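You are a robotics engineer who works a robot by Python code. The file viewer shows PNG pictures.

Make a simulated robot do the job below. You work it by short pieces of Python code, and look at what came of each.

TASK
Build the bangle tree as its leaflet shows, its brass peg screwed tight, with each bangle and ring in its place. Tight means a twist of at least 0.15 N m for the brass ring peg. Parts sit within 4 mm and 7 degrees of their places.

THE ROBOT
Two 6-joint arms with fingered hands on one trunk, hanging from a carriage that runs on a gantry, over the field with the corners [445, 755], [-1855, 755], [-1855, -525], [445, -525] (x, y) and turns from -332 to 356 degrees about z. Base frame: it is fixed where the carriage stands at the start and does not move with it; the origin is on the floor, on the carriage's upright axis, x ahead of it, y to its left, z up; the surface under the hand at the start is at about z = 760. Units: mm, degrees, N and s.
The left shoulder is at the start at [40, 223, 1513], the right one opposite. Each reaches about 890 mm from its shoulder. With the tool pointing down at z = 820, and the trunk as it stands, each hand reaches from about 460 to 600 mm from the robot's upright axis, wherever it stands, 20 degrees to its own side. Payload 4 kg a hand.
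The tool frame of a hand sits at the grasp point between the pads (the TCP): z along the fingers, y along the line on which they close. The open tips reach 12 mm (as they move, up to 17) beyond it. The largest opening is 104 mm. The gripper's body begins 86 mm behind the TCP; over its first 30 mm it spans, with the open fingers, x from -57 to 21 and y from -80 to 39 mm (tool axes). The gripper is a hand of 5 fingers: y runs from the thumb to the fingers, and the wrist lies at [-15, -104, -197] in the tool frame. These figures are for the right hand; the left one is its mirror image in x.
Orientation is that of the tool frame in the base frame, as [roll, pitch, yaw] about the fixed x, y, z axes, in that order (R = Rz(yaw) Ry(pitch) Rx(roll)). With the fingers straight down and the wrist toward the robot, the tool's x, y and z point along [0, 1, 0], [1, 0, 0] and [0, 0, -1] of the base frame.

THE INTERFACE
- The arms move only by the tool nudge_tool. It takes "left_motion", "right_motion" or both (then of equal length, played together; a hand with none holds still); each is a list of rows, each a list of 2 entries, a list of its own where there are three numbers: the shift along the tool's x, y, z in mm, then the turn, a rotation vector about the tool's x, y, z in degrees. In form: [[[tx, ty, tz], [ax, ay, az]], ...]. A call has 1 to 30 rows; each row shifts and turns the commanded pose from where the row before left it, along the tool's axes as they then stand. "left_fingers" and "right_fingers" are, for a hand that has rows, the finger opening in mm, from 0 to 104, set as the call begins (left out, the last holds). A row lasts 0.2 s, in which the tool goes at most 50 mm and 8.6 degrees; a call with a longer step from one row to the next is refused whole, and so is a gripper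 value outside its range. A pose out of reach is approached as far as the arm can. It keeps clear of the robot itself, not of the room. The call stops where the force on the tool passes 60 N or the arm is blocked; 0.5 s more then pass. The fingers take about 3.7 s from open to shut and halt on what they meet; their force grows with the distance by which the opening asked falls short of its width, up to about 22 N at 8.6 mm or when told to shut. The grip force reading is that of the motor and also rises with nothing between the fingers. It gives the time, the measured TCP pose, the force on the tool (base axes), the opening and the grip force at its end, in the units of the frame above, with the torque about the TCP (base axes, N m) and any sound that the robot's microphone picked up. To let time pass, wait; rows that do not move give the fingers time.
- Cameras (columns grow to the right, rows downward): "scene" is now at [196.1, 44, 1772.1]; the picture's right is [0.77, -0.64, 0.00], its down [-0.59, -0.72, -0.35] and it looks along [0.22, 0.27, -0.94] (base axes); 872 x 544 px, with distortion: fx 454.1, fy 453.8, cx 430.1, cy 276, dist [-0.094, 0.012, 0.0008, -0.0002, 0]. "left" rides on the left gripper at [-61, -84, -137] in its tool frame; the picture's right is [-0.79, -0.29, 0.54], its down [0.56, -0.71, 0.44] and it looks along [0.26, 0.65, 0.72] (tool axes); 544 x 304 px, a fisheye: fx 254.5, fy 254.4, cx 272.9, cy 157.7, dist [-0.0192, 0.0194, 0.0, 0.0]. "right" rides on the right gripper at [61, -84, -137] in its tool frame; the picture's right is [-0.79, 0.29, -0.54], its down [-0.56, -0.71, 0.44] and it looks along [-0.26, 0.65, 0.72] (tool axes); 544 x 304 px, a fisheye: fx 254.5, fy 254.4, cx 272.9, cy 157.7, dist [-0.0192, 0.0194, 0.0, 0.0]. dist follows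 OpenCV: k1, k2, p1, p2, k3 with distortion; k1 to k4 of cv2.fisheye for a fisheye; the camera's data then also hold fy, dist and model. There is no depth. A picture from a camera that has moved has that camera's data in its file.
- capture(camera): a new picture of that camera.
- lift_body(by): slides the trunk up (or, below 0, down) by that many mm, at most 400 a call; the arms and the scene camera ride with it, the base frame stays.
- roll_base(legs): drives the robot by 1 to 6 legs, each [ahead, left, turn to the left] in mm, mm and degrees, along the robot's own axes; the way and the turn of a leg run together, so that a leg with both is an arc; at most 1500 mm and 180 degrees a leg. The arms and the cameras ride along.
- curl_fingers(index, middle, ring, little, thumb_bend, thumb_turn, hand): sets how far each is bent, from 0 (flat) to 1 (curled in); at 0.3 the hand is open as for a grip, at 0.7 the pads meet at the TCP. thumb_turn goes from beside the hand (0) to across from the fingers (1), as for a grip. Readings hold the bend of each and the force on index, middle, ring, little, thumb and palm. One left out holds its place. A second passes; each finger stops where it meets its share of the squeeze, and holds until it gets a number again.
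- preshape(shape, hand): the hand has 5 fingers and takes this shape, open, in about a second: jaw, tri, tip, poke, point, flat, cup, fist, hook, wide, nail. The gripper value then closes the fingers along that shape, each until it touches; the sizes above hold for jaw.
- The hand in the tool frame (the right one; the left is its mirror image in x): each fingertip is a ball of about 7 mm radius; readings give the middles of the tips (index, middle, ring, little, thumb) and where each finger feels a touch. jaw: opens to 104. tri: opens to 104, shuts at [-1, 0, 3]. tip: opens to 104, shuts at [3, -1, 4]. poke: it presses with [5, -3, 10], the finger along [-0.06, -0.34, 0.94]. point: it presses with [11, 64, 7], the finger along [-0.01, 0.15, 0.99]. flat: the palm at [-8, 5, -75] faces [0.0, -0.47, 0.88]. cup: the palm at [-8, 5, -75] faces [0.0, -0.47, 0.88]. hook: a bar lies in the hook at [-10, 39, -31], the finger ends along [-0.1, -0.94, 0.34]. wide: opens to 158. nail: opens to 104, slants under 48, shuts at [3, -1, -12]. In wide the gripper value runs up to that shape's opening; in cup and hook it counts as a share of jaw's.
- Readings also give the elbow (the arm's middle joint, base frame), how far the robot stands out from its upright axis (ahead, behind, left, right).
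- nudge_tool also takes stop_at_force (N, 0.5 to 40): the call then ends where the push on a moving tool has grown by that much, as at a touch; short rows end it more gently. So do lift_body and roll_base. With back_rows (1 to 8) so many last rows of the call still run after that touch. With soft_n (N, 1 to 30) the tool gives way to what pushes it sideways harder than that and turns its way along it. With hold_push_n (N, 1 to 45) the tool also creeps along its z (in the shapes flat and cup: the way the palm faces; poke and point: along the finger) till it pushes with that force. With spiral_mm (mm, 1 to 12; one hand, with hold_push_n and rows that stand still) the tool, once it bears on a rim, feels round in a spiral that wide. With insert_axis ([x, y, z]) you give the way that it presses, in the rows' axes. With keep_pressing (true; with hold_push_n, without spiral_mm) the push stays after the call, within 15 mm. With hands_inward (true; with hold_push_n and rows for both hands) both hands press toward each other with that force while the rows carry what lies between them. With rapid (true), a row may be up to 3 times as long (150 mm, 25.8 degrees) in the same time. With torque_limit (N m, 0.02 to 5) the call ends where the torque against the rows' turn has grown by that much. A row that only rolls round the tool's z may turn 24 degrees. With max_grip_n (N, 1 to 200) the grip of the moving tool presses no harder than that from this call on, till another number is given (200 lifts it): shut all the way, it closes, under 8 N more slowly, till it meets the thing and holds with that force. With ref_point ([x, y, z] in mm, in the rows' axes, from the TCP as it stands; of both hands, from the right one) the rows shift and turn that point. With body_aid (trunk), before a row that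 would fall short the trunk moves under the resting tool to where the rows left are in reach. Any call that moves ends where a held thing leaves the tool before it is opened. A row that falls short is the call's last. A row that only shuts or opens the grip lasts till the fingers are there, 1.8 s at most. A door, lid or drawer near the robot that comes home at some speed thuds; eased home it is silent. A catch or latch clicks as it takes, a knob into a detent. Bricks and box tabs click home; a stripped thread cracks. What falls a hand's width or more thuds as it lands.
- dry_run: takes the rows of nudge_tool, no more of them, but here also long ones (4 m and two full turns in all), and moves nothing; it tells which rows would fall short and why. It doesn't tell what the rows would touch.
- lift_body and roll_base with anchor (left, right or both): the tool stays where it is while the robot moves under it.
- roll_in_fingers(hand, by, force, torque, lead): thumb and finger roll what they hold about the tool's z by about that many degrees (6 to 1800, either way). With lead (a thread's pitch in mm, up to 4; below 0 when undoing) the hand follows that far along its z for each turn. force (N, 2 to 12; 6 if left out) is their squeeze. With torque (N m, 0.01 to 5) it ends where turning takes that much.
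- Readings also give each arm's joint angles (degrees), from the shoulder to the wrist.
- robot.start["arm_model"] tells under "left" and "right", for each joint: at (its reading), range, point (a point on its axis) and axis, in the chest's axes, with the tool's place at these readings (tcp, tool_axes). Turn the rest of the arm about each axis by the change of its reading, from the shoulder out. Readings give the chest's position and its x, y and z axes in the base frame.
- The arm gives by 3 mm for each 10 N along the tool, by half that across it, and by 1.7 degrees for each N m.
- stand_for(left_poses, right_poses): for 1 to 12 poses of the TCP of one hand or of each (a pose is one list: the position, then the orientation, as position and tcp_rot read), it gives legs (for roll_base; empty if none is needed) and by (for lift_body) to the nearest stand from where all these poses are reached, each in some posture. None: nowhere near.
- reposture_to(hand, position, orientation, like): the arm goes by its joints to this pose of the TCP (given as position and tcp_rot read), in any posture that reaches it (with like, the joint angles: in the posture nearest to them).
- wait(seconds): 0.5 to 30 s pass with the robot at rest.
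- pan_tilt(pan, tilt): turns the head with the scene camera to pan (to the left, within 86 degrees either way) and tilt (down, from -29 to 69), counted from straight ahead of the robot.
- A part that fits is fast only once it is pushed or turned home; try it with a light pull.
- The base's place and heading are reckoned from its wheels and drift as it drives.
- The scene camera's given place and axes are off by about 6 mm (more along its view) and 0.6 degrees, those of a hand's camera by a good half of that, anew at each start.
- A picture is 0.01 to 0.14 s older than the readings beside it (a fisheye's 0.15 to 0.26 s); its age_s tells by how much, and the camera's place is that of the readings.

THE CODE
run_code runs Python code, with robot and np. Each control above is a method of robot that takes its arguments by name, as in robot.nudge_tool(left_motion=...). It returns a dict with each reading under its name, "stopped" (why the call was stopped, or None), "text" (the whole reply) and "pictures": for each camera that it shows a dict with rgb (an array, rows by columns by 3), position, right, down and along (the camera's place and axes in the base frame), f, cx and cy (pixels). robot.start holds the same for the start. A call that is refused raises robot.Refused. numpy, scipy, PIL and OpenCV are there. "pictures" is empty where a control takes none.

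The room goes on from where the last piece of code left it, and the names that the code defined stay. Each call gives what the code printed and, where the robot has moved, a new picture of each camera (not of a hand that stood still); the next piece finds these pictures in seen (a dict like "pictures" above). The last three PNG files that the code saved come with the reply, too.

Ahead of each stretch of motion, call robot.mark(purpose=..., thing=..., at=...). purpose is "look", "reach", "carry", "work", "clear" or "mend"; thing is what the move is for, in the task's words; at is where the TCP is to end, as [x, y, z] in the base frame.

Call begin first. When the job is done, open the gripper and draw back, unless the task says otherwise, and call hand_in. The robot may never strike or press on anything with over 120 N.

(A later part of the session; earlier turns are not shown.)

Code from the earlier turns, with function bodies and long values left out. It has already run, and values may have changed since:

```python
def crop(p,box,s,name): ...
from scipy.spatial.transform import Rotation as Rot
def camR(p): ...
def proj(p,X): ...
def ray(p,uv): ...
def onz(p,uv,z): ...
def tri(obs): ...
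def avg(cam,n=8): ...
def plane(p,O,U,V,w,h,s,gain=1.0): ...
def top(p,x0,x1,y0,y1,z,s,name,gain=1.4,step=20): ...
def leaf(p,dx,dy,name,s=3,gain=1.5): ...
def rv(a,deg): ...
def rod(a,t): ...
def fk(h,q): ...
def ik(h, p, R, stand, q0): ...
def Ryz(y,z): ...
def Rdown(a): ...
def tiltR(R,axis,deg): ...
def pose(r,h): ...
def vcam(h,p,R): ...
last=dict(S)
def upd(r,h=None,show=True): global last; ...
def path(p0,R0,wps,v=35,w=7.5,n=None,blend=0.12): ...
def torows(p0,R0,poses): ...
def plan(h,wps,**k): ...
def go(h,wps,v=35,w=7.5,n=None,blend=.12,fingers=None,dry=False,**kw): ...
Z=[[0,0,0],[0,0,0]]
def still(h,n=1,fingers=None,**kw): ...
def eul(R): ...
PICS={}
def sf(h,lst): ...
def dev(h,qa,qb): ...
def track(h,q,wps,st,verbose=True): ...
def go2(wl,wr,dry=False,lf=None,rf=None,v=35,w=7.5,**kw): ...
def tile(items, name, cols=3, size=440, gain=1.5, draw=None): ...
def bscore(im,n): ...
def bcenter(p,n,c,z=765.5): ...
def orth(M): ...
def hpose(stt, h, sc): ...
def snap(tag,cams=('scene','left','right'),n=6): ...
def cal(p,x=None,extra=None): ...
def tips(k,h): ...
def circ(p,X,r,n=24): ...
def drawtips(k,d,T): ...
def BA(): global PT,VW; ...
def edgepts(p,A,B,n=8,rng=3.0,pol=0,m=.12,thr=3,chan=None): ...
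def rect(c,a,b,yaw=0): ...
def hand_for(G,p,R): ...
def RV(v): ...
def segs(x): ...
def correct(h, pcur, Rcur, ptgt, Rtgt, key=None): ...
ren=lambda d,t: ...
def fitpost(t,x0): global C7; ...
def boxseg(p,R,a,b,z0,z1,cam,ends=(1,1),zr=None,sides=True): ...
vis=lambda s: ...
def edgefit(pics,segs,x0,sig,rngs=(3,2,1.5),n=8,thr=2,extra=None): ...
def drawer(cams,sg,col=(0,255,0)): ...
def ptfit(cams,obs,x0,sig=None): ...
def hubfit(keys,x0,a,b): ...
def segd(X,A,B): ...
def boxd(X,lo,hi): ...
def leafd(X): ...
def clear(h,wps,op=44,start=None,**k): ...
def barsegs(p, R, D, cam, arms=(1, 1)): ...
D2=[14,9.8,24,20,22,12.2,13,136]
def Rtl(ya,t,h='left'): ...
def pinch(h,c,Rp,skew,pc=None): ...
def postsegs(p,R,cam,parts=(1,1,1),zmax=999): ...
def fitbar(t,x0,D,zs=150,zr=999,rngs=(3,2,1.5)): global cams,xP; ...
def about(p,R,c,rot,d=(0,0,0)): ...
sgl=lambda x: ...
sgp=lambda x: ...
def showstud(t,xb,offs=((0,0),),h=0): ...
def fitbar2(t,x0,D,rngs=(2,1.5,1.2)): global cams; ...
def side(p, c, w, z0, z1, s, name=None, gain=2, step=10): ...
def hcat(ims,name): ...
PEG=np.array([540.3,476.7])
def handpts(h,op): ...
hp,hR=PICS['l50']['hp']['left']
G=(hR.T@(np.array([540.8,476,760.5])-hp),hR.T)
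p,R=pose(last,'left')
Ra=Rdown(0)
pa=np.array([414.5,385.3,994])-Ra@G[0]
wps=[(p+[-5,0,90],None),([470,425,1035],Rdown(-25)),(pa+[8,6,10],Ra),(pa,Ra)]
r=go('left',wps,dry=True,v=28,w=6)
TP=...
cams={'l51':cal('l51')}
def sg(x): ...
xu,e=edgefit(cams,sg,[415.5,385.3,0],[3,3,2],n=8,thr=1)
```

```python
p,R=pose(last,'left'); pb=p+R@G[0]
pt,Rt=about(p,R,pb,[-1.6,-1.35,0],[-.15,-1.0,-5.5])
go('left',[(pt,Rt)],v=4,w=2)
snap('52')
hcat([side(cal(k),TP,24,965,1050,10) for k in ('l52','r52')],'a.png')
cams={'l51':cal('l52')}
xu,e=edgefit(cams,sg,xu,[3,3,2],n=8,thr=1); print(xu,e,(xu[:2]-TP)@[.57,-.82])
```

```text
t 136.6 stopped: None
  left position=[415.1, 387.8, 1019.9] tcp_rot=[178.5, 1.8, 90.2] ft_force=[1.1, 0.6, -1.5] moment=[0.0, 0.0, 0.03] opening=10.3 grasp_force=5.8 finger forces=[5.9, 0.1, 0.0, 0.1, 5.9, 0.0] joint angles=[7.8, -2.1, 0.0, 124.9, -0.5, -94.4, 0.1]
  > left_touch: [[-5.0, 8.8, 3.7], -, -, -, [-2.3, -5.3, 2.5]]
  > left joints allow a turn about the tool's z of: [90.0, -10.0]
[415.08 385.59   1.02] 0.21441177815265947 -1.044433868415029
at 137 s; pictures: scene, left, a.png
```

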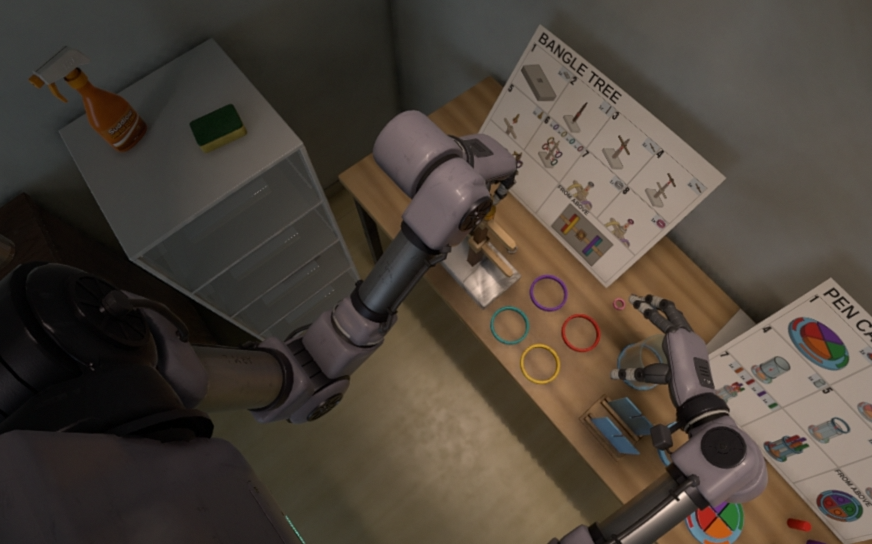

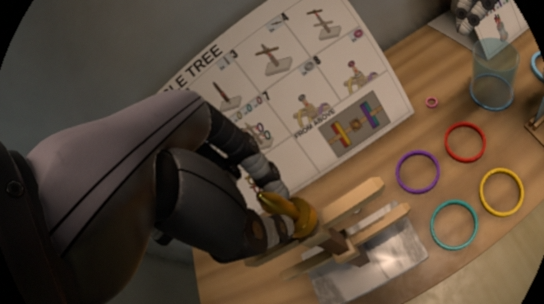

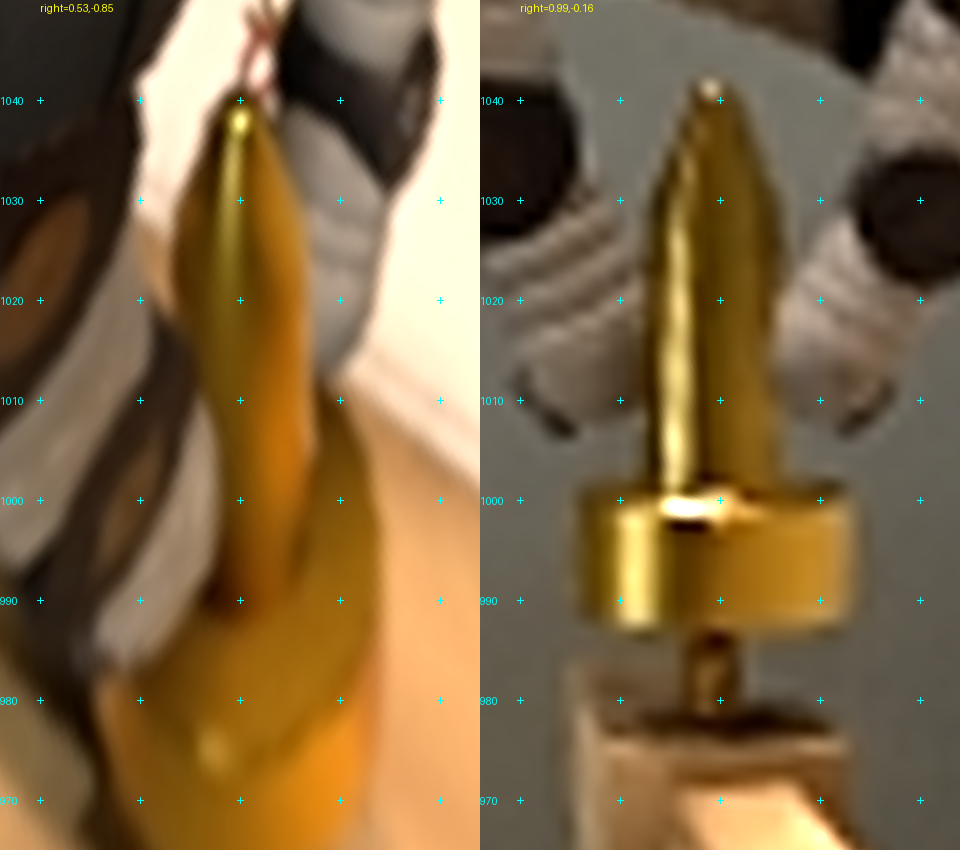

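```python
p,R=pose(last,'left'); pt=p+[-.25,.7,0]
rows=torows(p,R,[(pt-[0,0,d],R) for d in (0,.7,1.7,3,4.5,6,7.5,9,10.5,12)])
upd(robot.nudge_tool(left_motion=rows,stop_at_force=3),'left')
snap('53')
hcat([side(cal(k),TP,24,965,1050,10) for k in ('l53','r53')],'a.png')
cams={'l51':cal('l53')}
xu,e=edgefit(cams,sg,xu,[3,3,2],n=8,thr=1); print(xu,e,(xu[:2]-TP)@[.53,-.85])
```

```text
t 139.0 stopped: stopped in row 10 (left hand): the force on the tool changed by as much as was asked; the commanded pose now lies on the row's line, as far along as the tool got
  left position=[413.9, 390.9, 1011.5] tcp_rot=[178.5, 1.8, 90.2] ft_force=[0.1, 0.3, 1.4] moment=[-0.01, -0.03, 0.0] opening=10.7 grasp_force=5.8 finger forces=[6.3, 0.0, 0.0, 0.0, 6.2, 0.0] joint angles=[7.0, -1.6, 0.0, 124.3, -0.1, -92.8, 0.4]
  > left_touch: [[-4.3, 8.4, 3.8], -, -, -, [-1.9, -4.6, 2.8]]
  > left joints allow a turn about the tool's z of: [90.0, -20.0]
  > stopped in row 10 (left hand): the force on the tool changed by as much as was asked; the commanded pose now lies on the row's line, as far along as the tool got
[415.51 386.99   0.85] 0.21651616126097892 -1.9622171404873125
at 139 s; pictures: scene, left, a.png
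```

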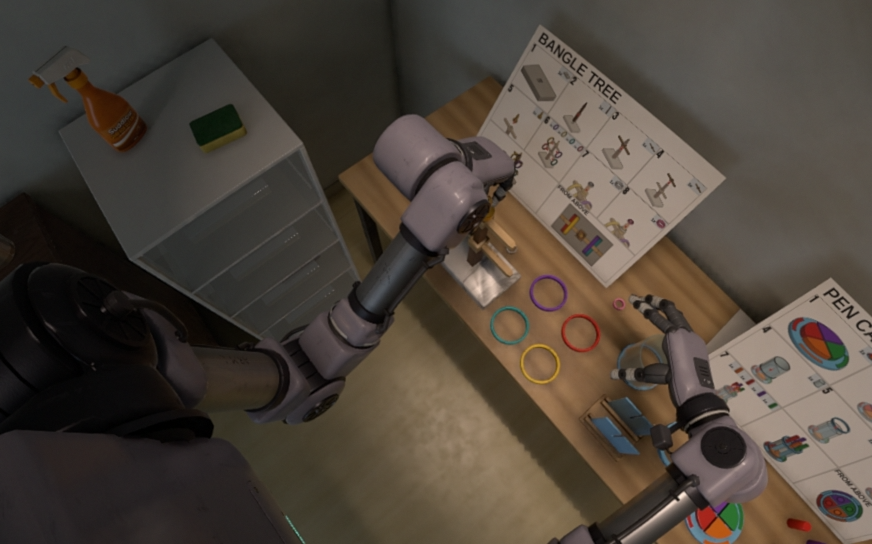

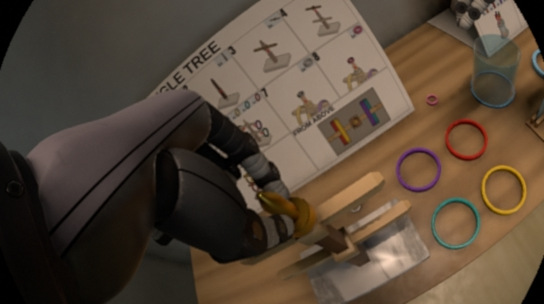

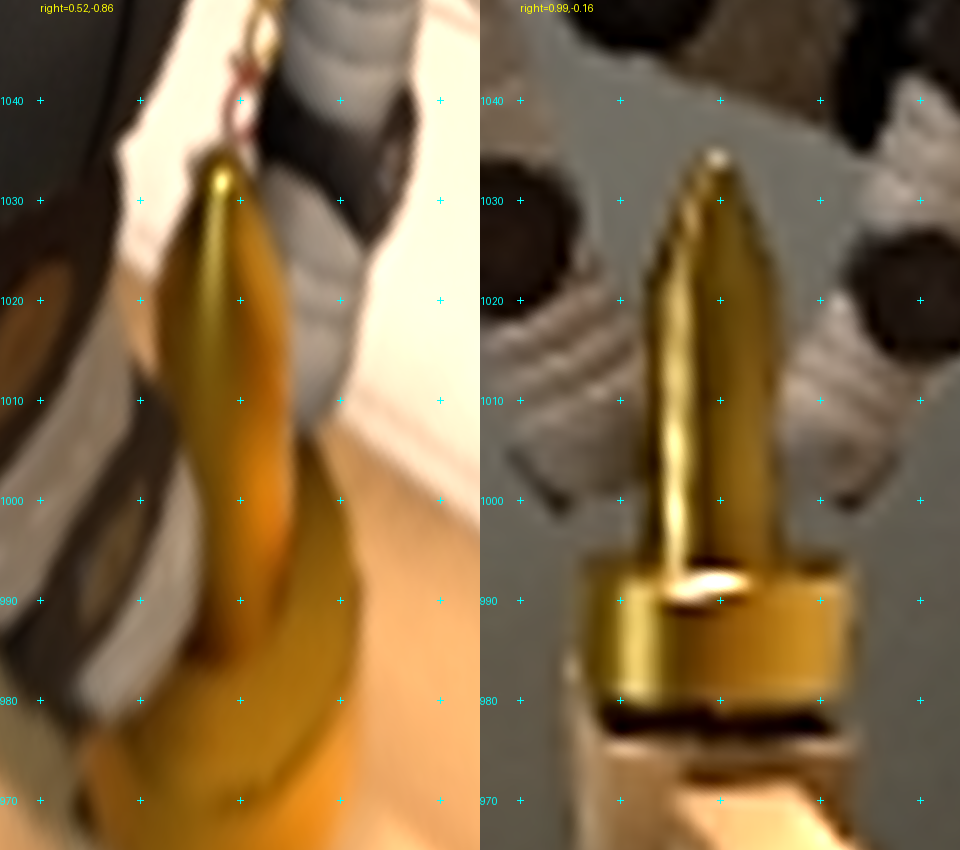

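```python
p,R=pose(last,'left')
robot.mark(purpose='work',thing='screw the brass ring peg on',at=[float(v) for v in p-[0,0,4]])
upd(robot.roll_in_fingers(hand='left',by=720,force=6,torque=0.04,lead=1.0),'left')
snap('54'); print(last['left_fingertips'])
hcat([side(cal(k),TP,24,965,1050,9) for k in ('l54','r53','r54')],'a.png')
```

```text
t 148.1 stopped: the grip shut on nothing
  left position=[414.7, 391.3, 1011.5] tcp_rot=[178.4, 1.3, 90.1] ft_force=[1.0, 0.6, 1.7] moment=[-0.02, 0.02, 0.05] opening=2.2 grasp_force=5.7 finger forces=[7.0, 0.0, 0.0, 0.0, 5.9, 0.0] joint angles=[7.1, -1.8, 0.0, 124.2, -0.7, -92.7, 0.0]
  > left_mean force: [-0.05, -0.1, 0.78]
  > left_touch: [[-6.3, 5.1, 5.2], -, -, -, [-2.6, -7.1, 3.1]]
  > right_mean force: [-0.03, -0.05, -0.19]
  > fingers rolled: 60.0
  > strokes: 1
[[-5.6, 10.0, 5.1], [9.8, -3.1, -56.9], [27.4, -5.7, -64.9], [42.9, -8.2, -69.5], [1.5, -12.1, 3.8]]
at 148 s; pictures: scene, left, a.png
```

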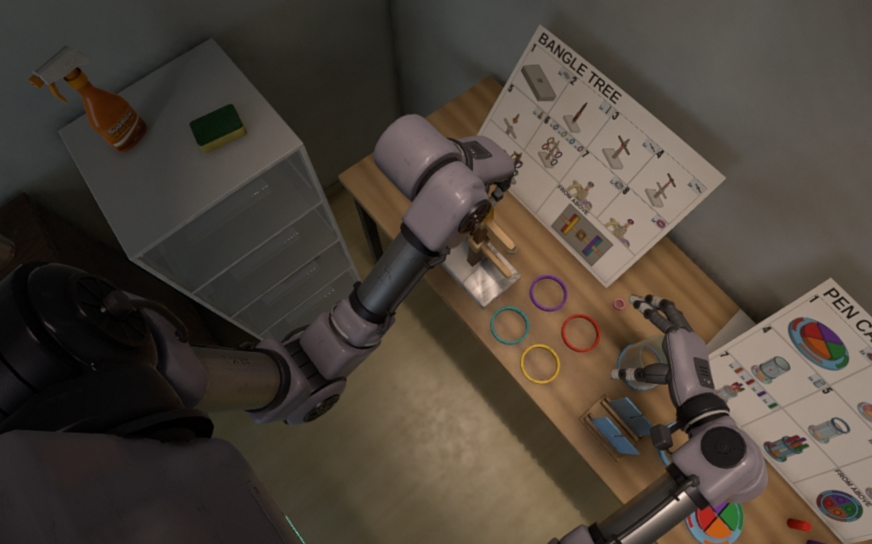

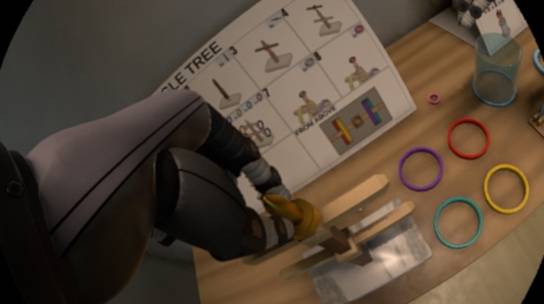

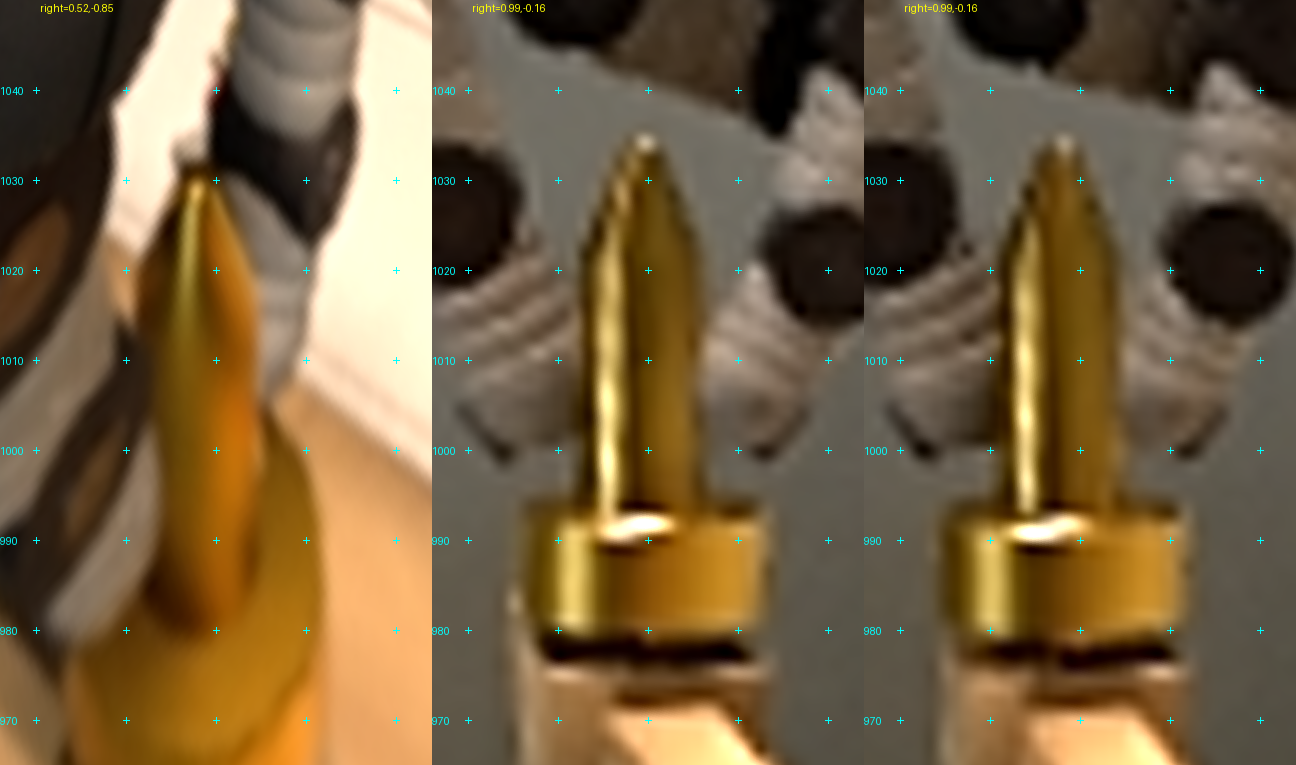

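```python
def yawrange(stt,z=1010):
    out=[]
    for sgn in (1,-1):
        q=np.array([5,0,0,110,0,-80,0.]); a=0
        while abs(a)<260:
            q2,e,m,pts=ik('left',[416,386,z],Rdown(a),stt,q)
            if e>.5 or m<2 or q2[1]<-7-max(q2[0],0)*.2 or q2[3]<25: break
            q=q2; a+=10*sgn
        out.append((a-10*sgn,np.round(q)))
    return out
for stt in [(-60,130,0,1363),(-60,130,0,1440),(-60,130,0,1500),(-60,130,0,1560),(-60,130,0,1620),(-30,50,0,1500),(-30,50,0,1580)]: print(stt,yawrange(stt))
```

```text
(-60, 130, 0, 1363) [(0, array([  9.,  -4.,   0., 123.,  -4., -94.,  -2.])), (-80, array([  21.,   20.,    0.,  108.,   61., -110.,  -53.]))]
(-60, 130, 0, 1440) [(10, array([  2.,  -7.,   0., 113., -12., -78.,   6.])), (-90, array([  20.,   15.,    0.,   96.,   55., -109.,  -73.]))]
(-60, 130, 0, 1500) [(10, array([ -1.,  -6.,   0., 104., -12., -67.,   9.])), (-100, array([  22.,   12.,    0.,   82.,   49., -108.,  -91.]))]
(-60, 130, 0, 1560) [(10, array([ -1.,  -5.,   0.,  94., -12., -56.,  12.])), (-170, array([  41.,   -2.,    0.,   34.,    6., -112., -167.]))]
(-60, 130, 0, 1620) [(20, array([  0.,  -6.,   0.,  79., -24., -45.,  30.])), (-120, array([  40.,    6.,    0.,   29.,   34.,  -92., -130.]))]
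(-30, 50, 0, 1500) [(120, array([  18.,   -5.,    0.,   75.,  -38., -111.,  114.])), (-100, array([  18.,   23.,    0.,   83.,   61., -107.,  -93.]))]
(-30, 50, 0, 1580) [(170, array([  34.,    2.,    0.,   41.,   -6., -111.,  168.])), (-160, array([  37.,    7.,    0.,   38.,   15., -111., -165.]))]
at 148 s; pictures: none, as the robot has not moved
```

```python
p,R=pose(last,'left')
robot.mark(purpose='reach',thing='brass ring peg, take a stand for long screwing strokes',at=[416,389,992])
still('left',1,fingers=40)
upd(robot.lift_body(by=210,anchor='left'))
if last['stopped'] is None:
    upd(robot.roll_base(legs=[[25,-80,0]],anchor='left'))
print(last['chest position'],last['robot x, y, heading'])
snap('55')
hcat([side(cal(k),TP,30,955,1050,7) for k in ('l55','r55','s55')],'a.png')
```

```text
t 149.7 stopped: None
  left position=[414.6, 391.3, 1011.1] tcp_rot=[178.4, 1.3, 90.1] ft_force=[1.0, -0.1, 0.0] moment=[-0.02, 0.01, -0.02] opening=39.0 grasp_force=0.0 finger forces=[0.1, 0.1, 0.0, 0.0, 0.1, 0.0] joint angles=[7.1, -1.8, 0.0, 124.1, -0.6, -92.7, -0.1]
  > left_mean force: [-0.02, -0.04, 0.25]
  > right_mean force: [-0.01, 0.17, 0.12]
  > left joints allow a turn about the tool's z of: [90.0, -20.0]
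t 153.3 stopped: None
  left position=[415.1, 391.1, 1009.4] tcp_rot=[178.6, 1.1, 90.1] ft_force=[-0.6, -0.7, -0.2] moment=[-0.03, 0.01, 0.01] opening=39.6 grasp_force=0.1 finger forces=[0.0, 0.0, 0.1, 0.0, 0.1, 0.1] joint angles=[-2.5, -1.0, 0.0, 93.8, 0.2, -52.8, 0.1]
  right position=[460.4, 100.8, 1155.7] tcp_rot=[155.1, -27.9, 134.9] ft_force=[-0.2, 0.6, -0.5] moment=[0.0, -0.01, 0.02] opening=103.7 grasp_force=0.1 finger forces=[0.0, 0.0, 0.1, 0.0, 0.0, 0.1] joint angles=[10.2, -8.7, 0.0, 98.9, 46.6, -73.2, -28.2]
t 155.8 stopped: None
  left position=[416.1, 390.1, 1011.2] tcp_rot=[178.4, 1.2, 90.2] ft_force=[-0.3, -0.5, 0.2] moment=[0.01, 0.0, 0.01] opening=39.6 grasp_force=0.1 finger forces=[0.0, 0.1, 0.1, 0.0, 0.0, 0.1] joint angles=[-7.0, 12.7, 0.0, 96.8, 12.5, -51.0, 2.1]
  right position=[485.2, 18.8, 1155.7] tcp_rot=[155.1, -27.9, 134.9] ft_force=[0.4, 0.4, 0.2] moment=[0.0, 0.0, 0.03] opening=103.7 grasp_force=0.2 finger forces=[0.1, 0.0, 0.0, 0.0, 0.1, 0.1] joint angles=[10.2, -8.7, 0.0, 99.0, 46.6, -73.2, -28.2]
[-33.4, 49.8, 1572.9] [-39.6, 50.0, -0.0]
at 156 s; pictures: scene, right, left, a.png
```

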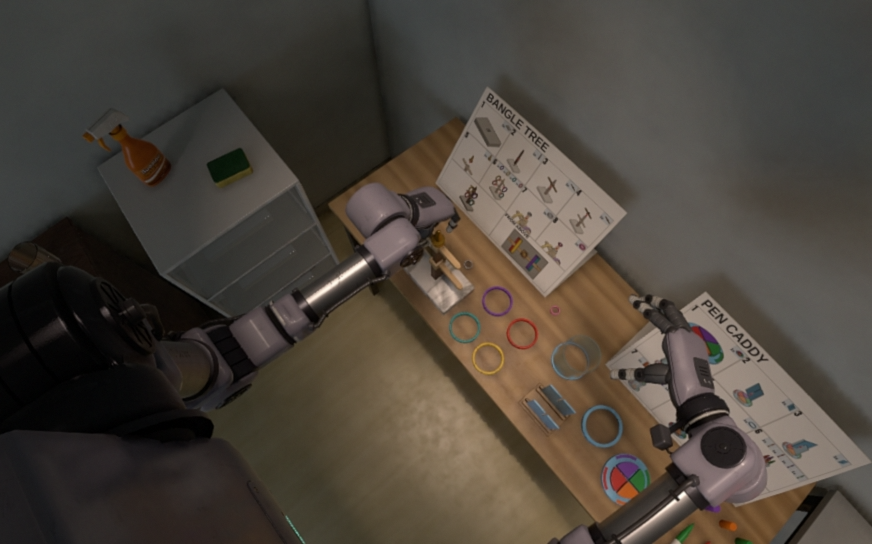

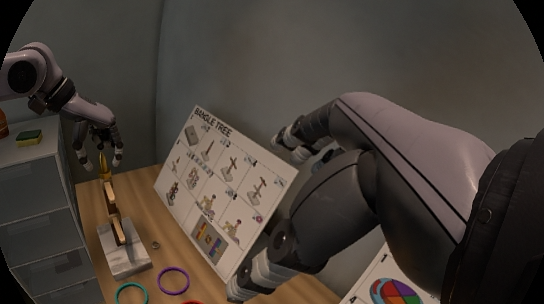

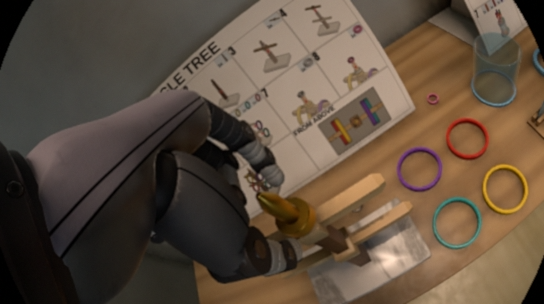

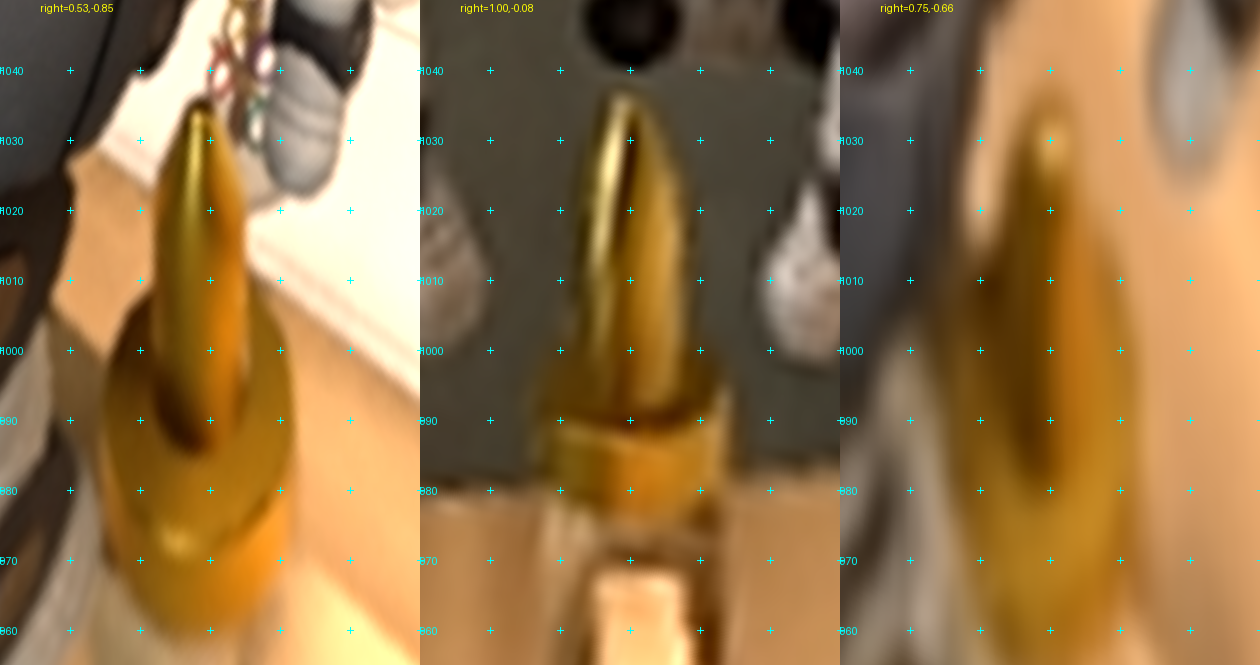

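```python
st=(-35,50,0,1573)
PCs=np.array([-3.2,0.5,3.6]); AX=np.array([415.6,386.3])
def toolyaw(R): return np.degrees(np.arctan2(R[1,1],R[0,1]))
def spin(total,step=22):
    n=int(np.ceil(abs(total)/step+1.0)); vel=np.ones(n); vel[0]=.5; vel[-1]=.5
    return [[[0,0,0],[0,0,float(a)]] for a in vel/vel.sum()*total]
p,R=pose(last,'left'); R0=Rdown(4); c=np.array([*AX,1006.5])
r0_=[[[float(v) for v in R.T@(c-(p+R@PCs))],[float(v) for v in np.degrees(Rot.from_matrix(R.T@R0).as_rotvec())]]]
for a,b in ((150,150),(140,140)):
    try:
        print(robot.dry_run(left_motion=r0_+[[[0,0,0],[0,0,-(a-4.)/5]]]*5+[[[0,0,0],[0,0,(a+b)/15]]]*15,ref_point=list(PCs))['text'])
    except Exception as ex: print(ex)
q=np.array(last['left_joint angles'])
for a in list(range(0,151,30))+list(range(120,-151,-30)):
    q,e,m,pts=ik('left',c,Rdown(a),st,q); print(a,np.round(q),round(m))
```

```text
every row is in reach
left fingertips at the last pose, as now bent (base frame): [[389.0, 377.0, 1006.0], [425.0, 377.0, 1057.0], [436.0, 365.0, 1066.0], [446.0, 352.0, 1072.0], [441.0, 398.0, 1007.0]]
every row is in reach
left fingertips at the last pose, as now bent (base frame): [[391.0, 373.0, 1006.0], [426.0, 379.0, 1057.0], [439.0, 369.0, 1066.0], [452.0, 358.0, 1072.0], [438.0, 402.0, 1007.0]]
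0 [ -6.  11.   0.  96.  10. -53.   1.] 34
30 [ -4.   2.   0.  91. -19. -56.  37.] 25
60 [  1.  -3.   0.  83. -37. -68.  69.] 20
90 [ 10.  -5.   0.  72. -42. -84.  96.] 18
120 [ 20.  -4.   0.  59. -35. -99. 123.] 16
150 [  29.   -1.    0.   47.  -19. -109.  150.] 6
120 [ 20.  -4.   0.  59. -35. -99. 123.] 16
90 [ 10.  -5.   0.  72. -42. -84.  96.] 18
60 [  1.  -3.   0.  83. -37. -68.  69.] 20
30 [ -4.   2.   0.  91. -19. -56.  37.] 25
0 [ -6.  11.   0.  96.  10. -53.   1.] 34
-30 [ -2.  20.   0.  94.  39. -59. -34.] 43
-60 [  6.  23.   0.  84.  57. -74. -67.] 41
-90 [ 18.  21.   0.  70.  56. -93. -96.] 22
-120 [  29.   15.    0.   53.   42. -107. -126.] 8
-150 [  37.    9.    0.   39.   22. -111. -156.] 4
at 156 s; pictures: scene
```

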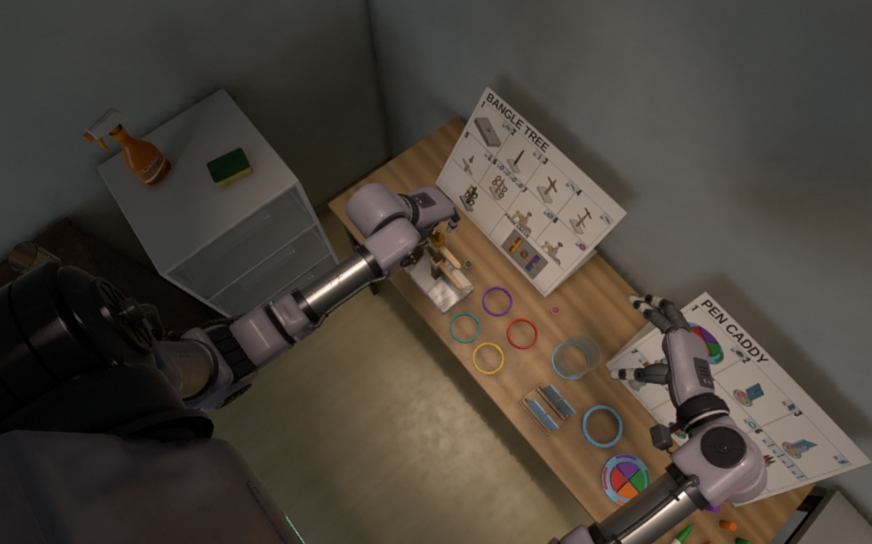

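```python
def back(to,z,fingers=26,step=18):
    p,R=pose(last,'left'); y0=YAW[0]; R0=Rdown(y0+3); c=np.array([*AX,z])
    rows=[[[float(v) for v in R.T@(c-(p+R@PCs))],[float(v) for v in np.degrees(Rot.from_matrix(R.T@R0).as_rotvec())]]]+spin(-(to-y0-3),step)
    r=upd(robot.nudge_tool(left_motion=rows,left_fingers=fingers,ref_point=list(PCs)),'left'); YAW[0]=toolyaw(pose(last,'left')[1]); return r
YAW=[toolyaw(pose(last,'left')[1])]
robot.mark(purpose='work',thing='screw the brass ring peg on',at=[416,389,1006])
back(145,1006.5)
snap('56',n=3); print(tips('l56','left')[[0,4]],tips('l56','left')[[0,4]].mean(0))
hcat([side(cal(k),TP,30,955,1050,7) for k in ('l56','r56','s56')],'a.png')
```

```text
t 158.2 stopped: None
  left position=[413.5, 383.7, 1009.6] tcp_rot=[-180.0, 0.0, -125.0] ft_force=[0.5, -0.8, 0.3] moment=[-0.01, 0.0, 0.03] opening=26.0 grasp_force=0.0 finger forces=[0.0, 0.0, 0.0, 0.0, 0.0, 0.0] joint angles=[27.0, -2.0, 0.0, 50.7, -22.4, -108.7, 145.1]
  > left joints allow a turn about the tool's z of: [310.0, -30.0]
[[ 401.29  399.54 1005.49]
 [ 430.66  371.92 1006.99]] [ 415.97  385.73 1006.24]
at 158 s; pictures: scene, left, a.png
```

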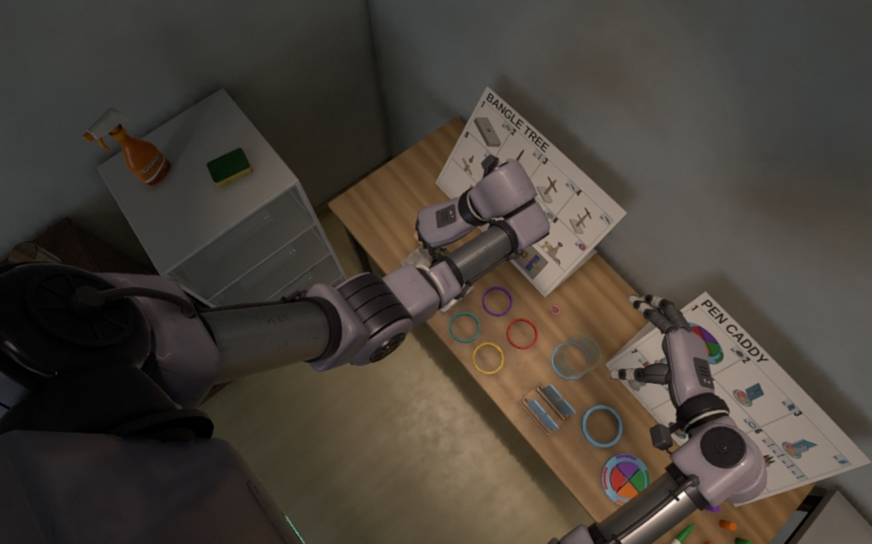

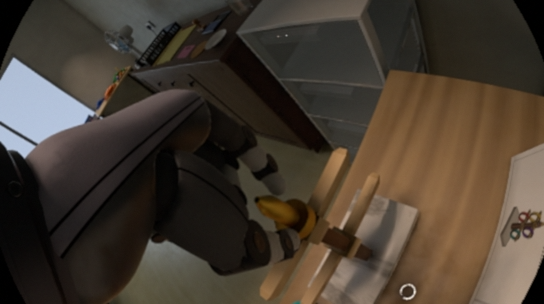

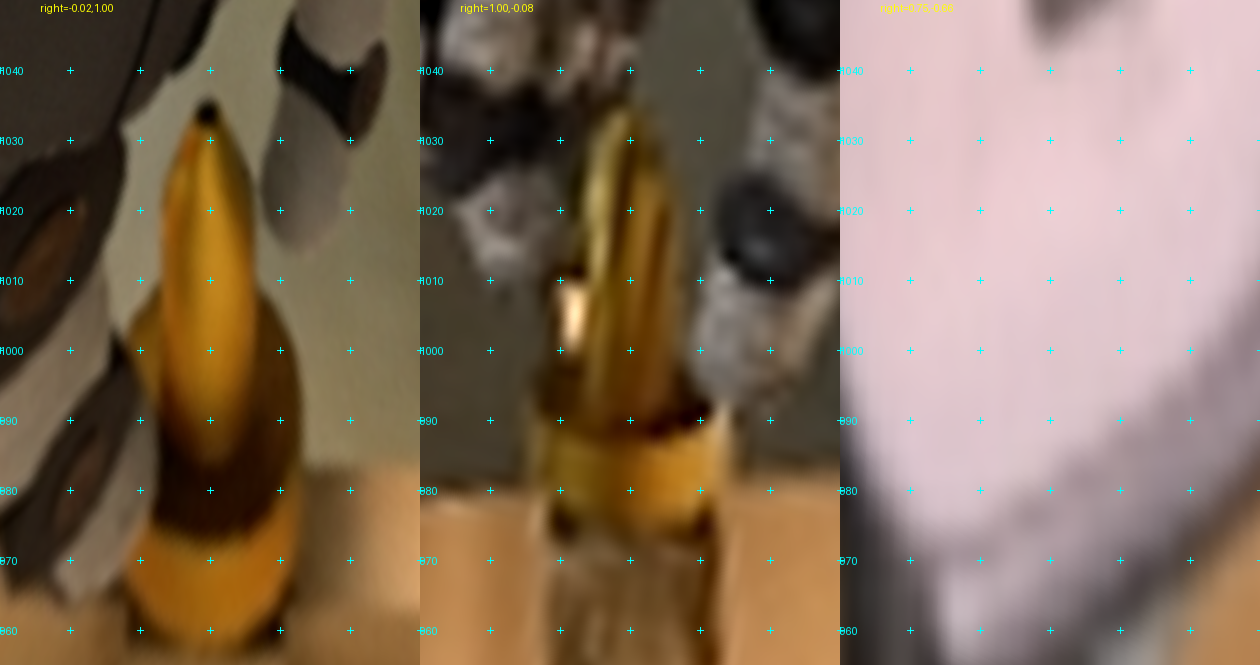

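```python
def stroke(total=290,step=15,lim=0.07,push=2):
    r=upd(robot.nudge_tool(left_motion=spin(total,step),ref_point=list(PCs),hold_push_n=push,torque_limit=lim),'left'); YAW[0]=toolyaw(pose(last,'left')[1]); return r
still('left',1,fingers=0,max_grip_n=8)
snap('57',n=3)
if last['left_opening']>6: stroke()
snap('58',n=3); print(last['left_fingertips'],tips('l58','left')[[0,4]].mean(0))
hcat([side(cal(k),TP,24,955,1050,7) for k in ('r57','r58','l58','s58')],'a.png')
```

```text
t 159.7 stopped: None
  left position=[413.3, 383.7, 1009.3] tcp_rot=[180.0, -0.2, -125.0] ft_force=[-0.1, -0.9, 0.8] moment=[0.0, 0.01, -0.02] opening=10.8 grasp_force=8.0 finger forces=[6.7, 0.0, 0.0, 0.0, 6.7, 0.0] joint angles=[27.1, -2.0, 0.0, 50.6, -22.4, -108.6, 144.9]
  > left_mean force: [0.22, -0.06, 0.16]
  > left_touch: [[-5.2, 6.0, 3.8], -, -, -, [-0.7, -6.4, 3.2]]
  > right_mean force: [0.27, -0.33, 0.09]
  > left joints allow a turn about the tool's z of: [310.0, -30.0]
t 164.4 stopped: None
  left position=[417.5, 384.2, 1007.7] tcp_rot=[-179.8, -0.2, -55.1] ft_force=[-0.2, -0.4, 0.2] moment=[-0.04, 0.02, 0.06] opening=11.7 grasp_force=3.5 finger forces=[5.7, 0.0, 0.1, 0.0, 6.1, 0.0] joint angles=[35.8, 9.8, 0.0, 42.1, 25.5, -111.0, -151.1]
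  > left_touch: [[-3.8, 7.1, 3.7], -, -, -, [-1.7, -6.7, 3.0]]
  > left joints allow a turn about the tool's z of: [20.0, -320.0]
[[-6.0, 10.4, 3.9], [9.3, -2.0, -59.1], [26.9, -4.3, -66.3], [42.7, -7.0, -71.0], [-0.3, -12.1, 3.4]] [ 416.43  387.55 1004.46]
at 164 s; pictures: scene, left, a.png
```

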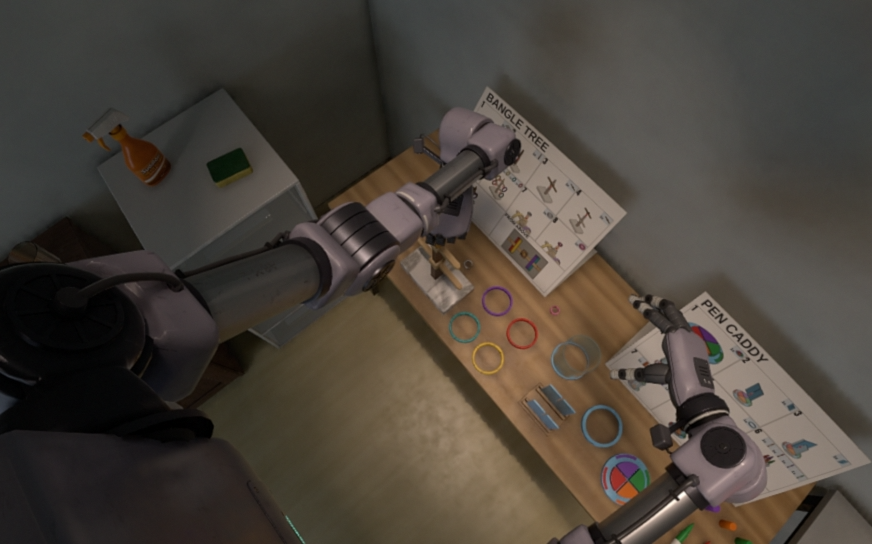

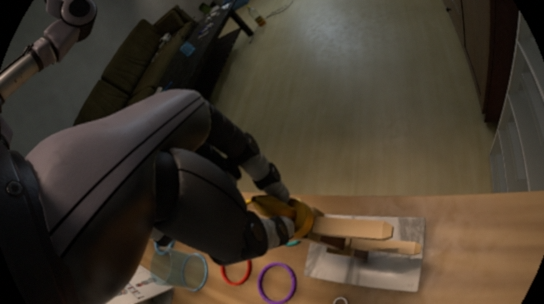

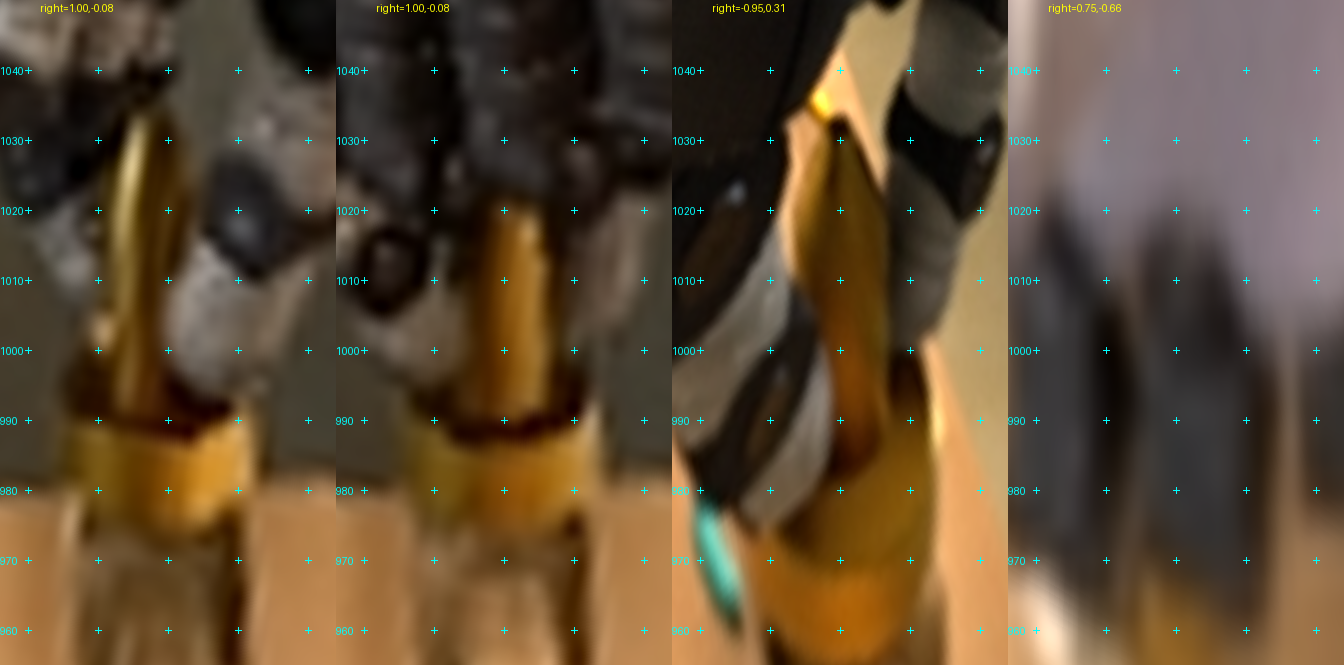

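```python
still('left',1,fingers=26)
back(145,1005.5,step=21)
snap('59',n=6); print(tips('l59','left')[[0,4]].mean(0))
hcat([side(cal(k),TP,22,955,1045,8) for k in ('r56','r59','l56','l59')],'a.png')
tile([('l56',295,218,45),('l59',295,218,45)],'b.png',cols=2,size=640,gain=2.2)
```

```text
t 165.9 stopped: None
  left position=[417.5, 384.1, 1007.7] tcp_rot=[-179.8, -0.1, -55.0] ft_force=[-0.9, 0.2, -0.3] moment=[-0.03, 0.0, -0.03] opening=25.3 grasp_force=0.1 finger forces=[0.0, 0.0, 0.0, 0.0, 0.0, 0.1] joint angles=[35.8, 9.8, 0.0, 42.0, 25.4, -111.0, -150.9]
  > left_mean force: [0.0, -0.06, 0.47]
  > right_mean force: [-0.13, 0.11, -0.01]
  > left joints allow a turn about the tool's z of: [20.0, -320.0]
t 169.6 stopped: None
  left position=[414.1, 382.1, 1010.3] tcp_rot=[179.8, -0.1, -124.9] ft_force=[-0.3, -0.9, -0.1] moment=[0.0, -0.05, -0.01] opening=25.4 grasp_force=0.1 finger forces=[0.0, 0.1, 0.1, 0.0, 0.0, 0.0] joint angles=[27.5, -2.0, 0.0, 49.8, -22.4, -108.6, 145.3]
  > left joints allow a turn about the tool's z of: [310.0, -30.0]
[ 416.76  385.35 1006.36]
at 170 s; pictures: scene, left, a.png, b.png
```

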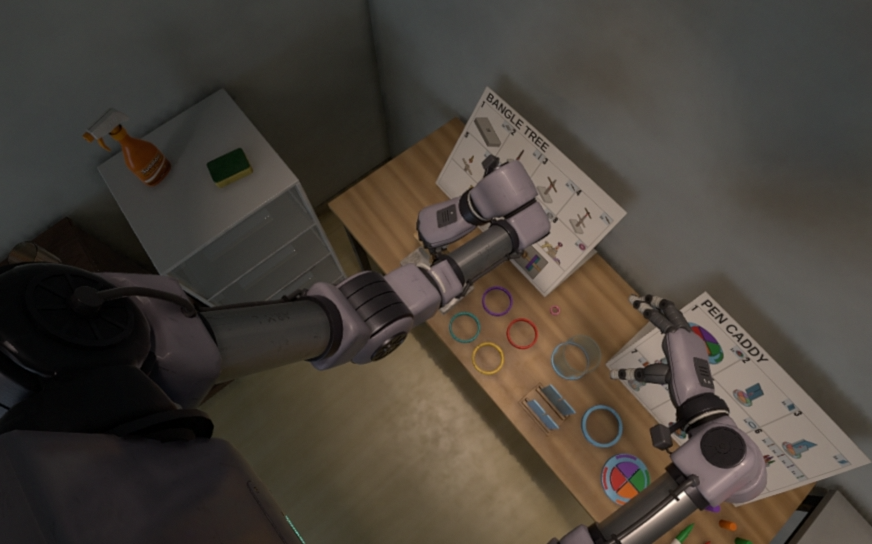

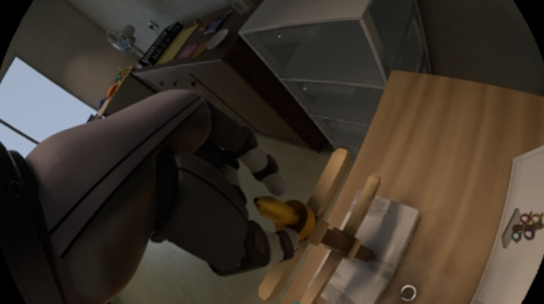

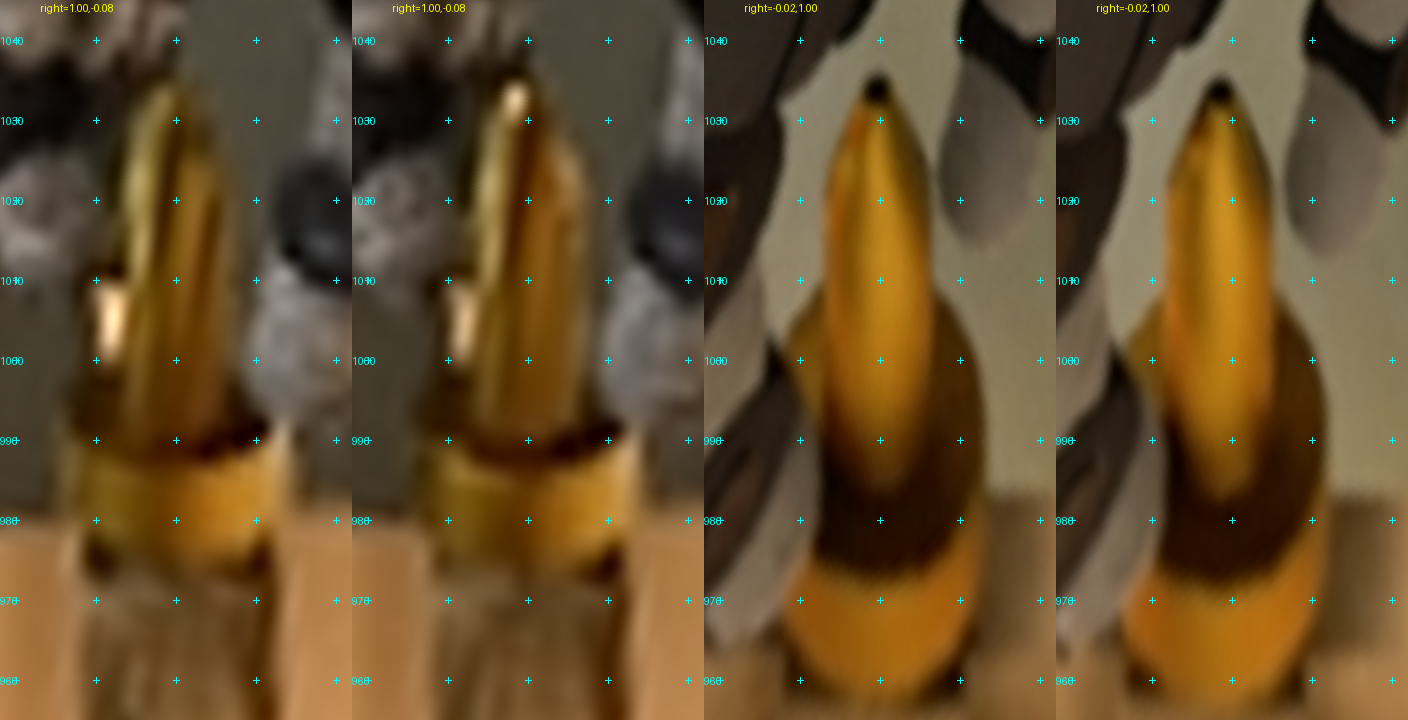

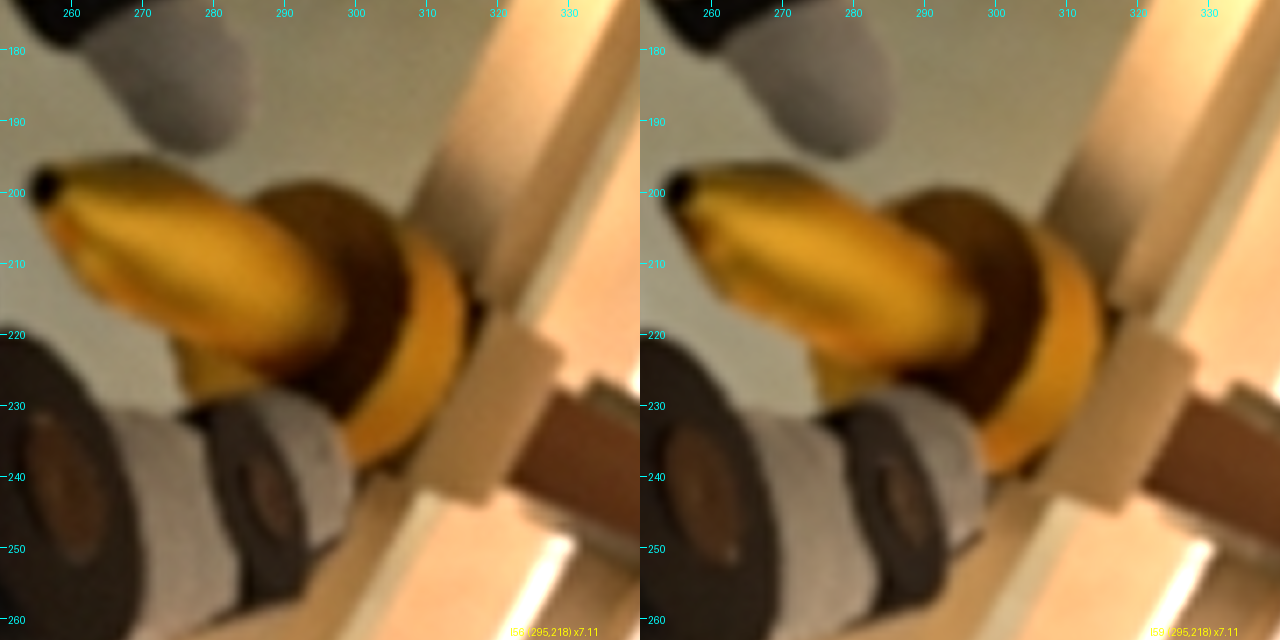

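```python
def stroke(total=290,step=17,lim=0.07,push=2,grip=8):
    r=upd(robot.nudge_tool(left_motion=[Z]+spin(total,step),left_fingers=0,max_grip_n=grip,ref_point=list(PCs),hold_push_n=push,torque_limit=lim),'left'); YAW[0]=toolyaw(pose(last,'left')[1]); return r
def back(to,z,fingers=24,step=21):
    p,R=pose(last,'left'); y0=YAW[0]; R0=Rdown(y0+3); c=np.array([*AX,z])
    rows=[Z,[[float(v) for v in R.T@(c-(p+R@PCs))],[float(v) for v in np.degrees(Rot.from_matrix(R.T@R0).as_rotvec())]]]+spin(-(to-y0-3),step)
    r=upd(robot.nudge_tool(left_motion=rows,left_fingers=fingers,ref_point=list(PCs)),'left'); YAW[0]=toolyaw(pose(last,'left')[1]); return r
ks=['59']
for i in range(2):
    r=stroke()
    if r['stopped'] or last['left_opening']<6: break
    back(145,1004.5-i*.8); t=str(60+i); snap(t); ks.append(t)
hcat([side(cal(c+k),TP,18,950,1045,6) for c in 'rl' for k in ks],'a.png')
```

```text
t 175.4 stopped: None
  left position=[418.6, 383.6, 1008.2] tcp_rot=[179.9, 0.2, -55.0] ft_force=[0.5, 0.7, 0.9] moment=[-0.01, 0.04, 0.03] opening=10.1 grasp_force=7.9 finger forces=[6.6, 0.0, 0.0, 0.0, 7.0, 0.1] joint angles=[36.7, 9.7, 0.0, 40.3, 25.1, -110.5, -151.3]
  > left_touch: [[-4.2, 5.0, 4.7], -, -, -, [-0.9, -8.6, 1.9]]
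  > left joints allow a turn about the tool's z of: [20.0, -320.0]
t 180.2 stopped: None
  left position=[412.7, 382.8, 1008.6] tcp_rot=[-179.9, 0.0, -124.8] ft_force=[-0.2, 0.2, -0.5] moment=[0.0, -0.05, -0.03] opening=24.5 grasp_force=0.0 finger forces=[0.1, 0.0, 0.0, 0.0, 0.0, 0.0] joint angles=[27.1, -1.9, 0.0, 50.3, -22.2, -108.3, 145.2]
  > left joints allow a turn about the tool's z of: [310.0, -30.0]
t 186.3 stopped: None
  left position=[416.5, 384.1, 1005.3] tcp_rot=[179.7, -0.4, -54.9] ft_force=[-0.3, -0.5, 1.1] moment=[-0.02, -0.01, 0.01] opening=8.2 grasp_force=8.0 finger forces=[6.8, 0.0, 0.0, 0.0, 7.2, 0.1] joint angles=[36.4, 9.9, 0.0, 40.5, 25.8, -110.4, -151.5]
  > left_touch: [[-4.5, 5.0, 5.0], -, -, -, [-0.4, -8.6, 3.2]]
  > left joints allow a turn about the tool's z of: [20.0, -320.0]
t 191.2 stopped: None
  left position=[414.6, 383.7, 1010.2] tcp_rot=[179.8, 0.3, -125.1] ft_force=[-0.2, -0.5, -0.5] moment=[0.04, 0.01, -0.01] opening=23.4 grasp_force=0.1 finger forces=[0.0, 0.1, 0.0, 0.0, 0.0, 0.0] joint angles=[27.2, -2.1, 0.0, 50.1, -22.8, -108.3, 145.4]
  > left joints allow a turn about the tool's z of: [310.0, -30.0]
at 191 s; pictures: scene, a.png
```

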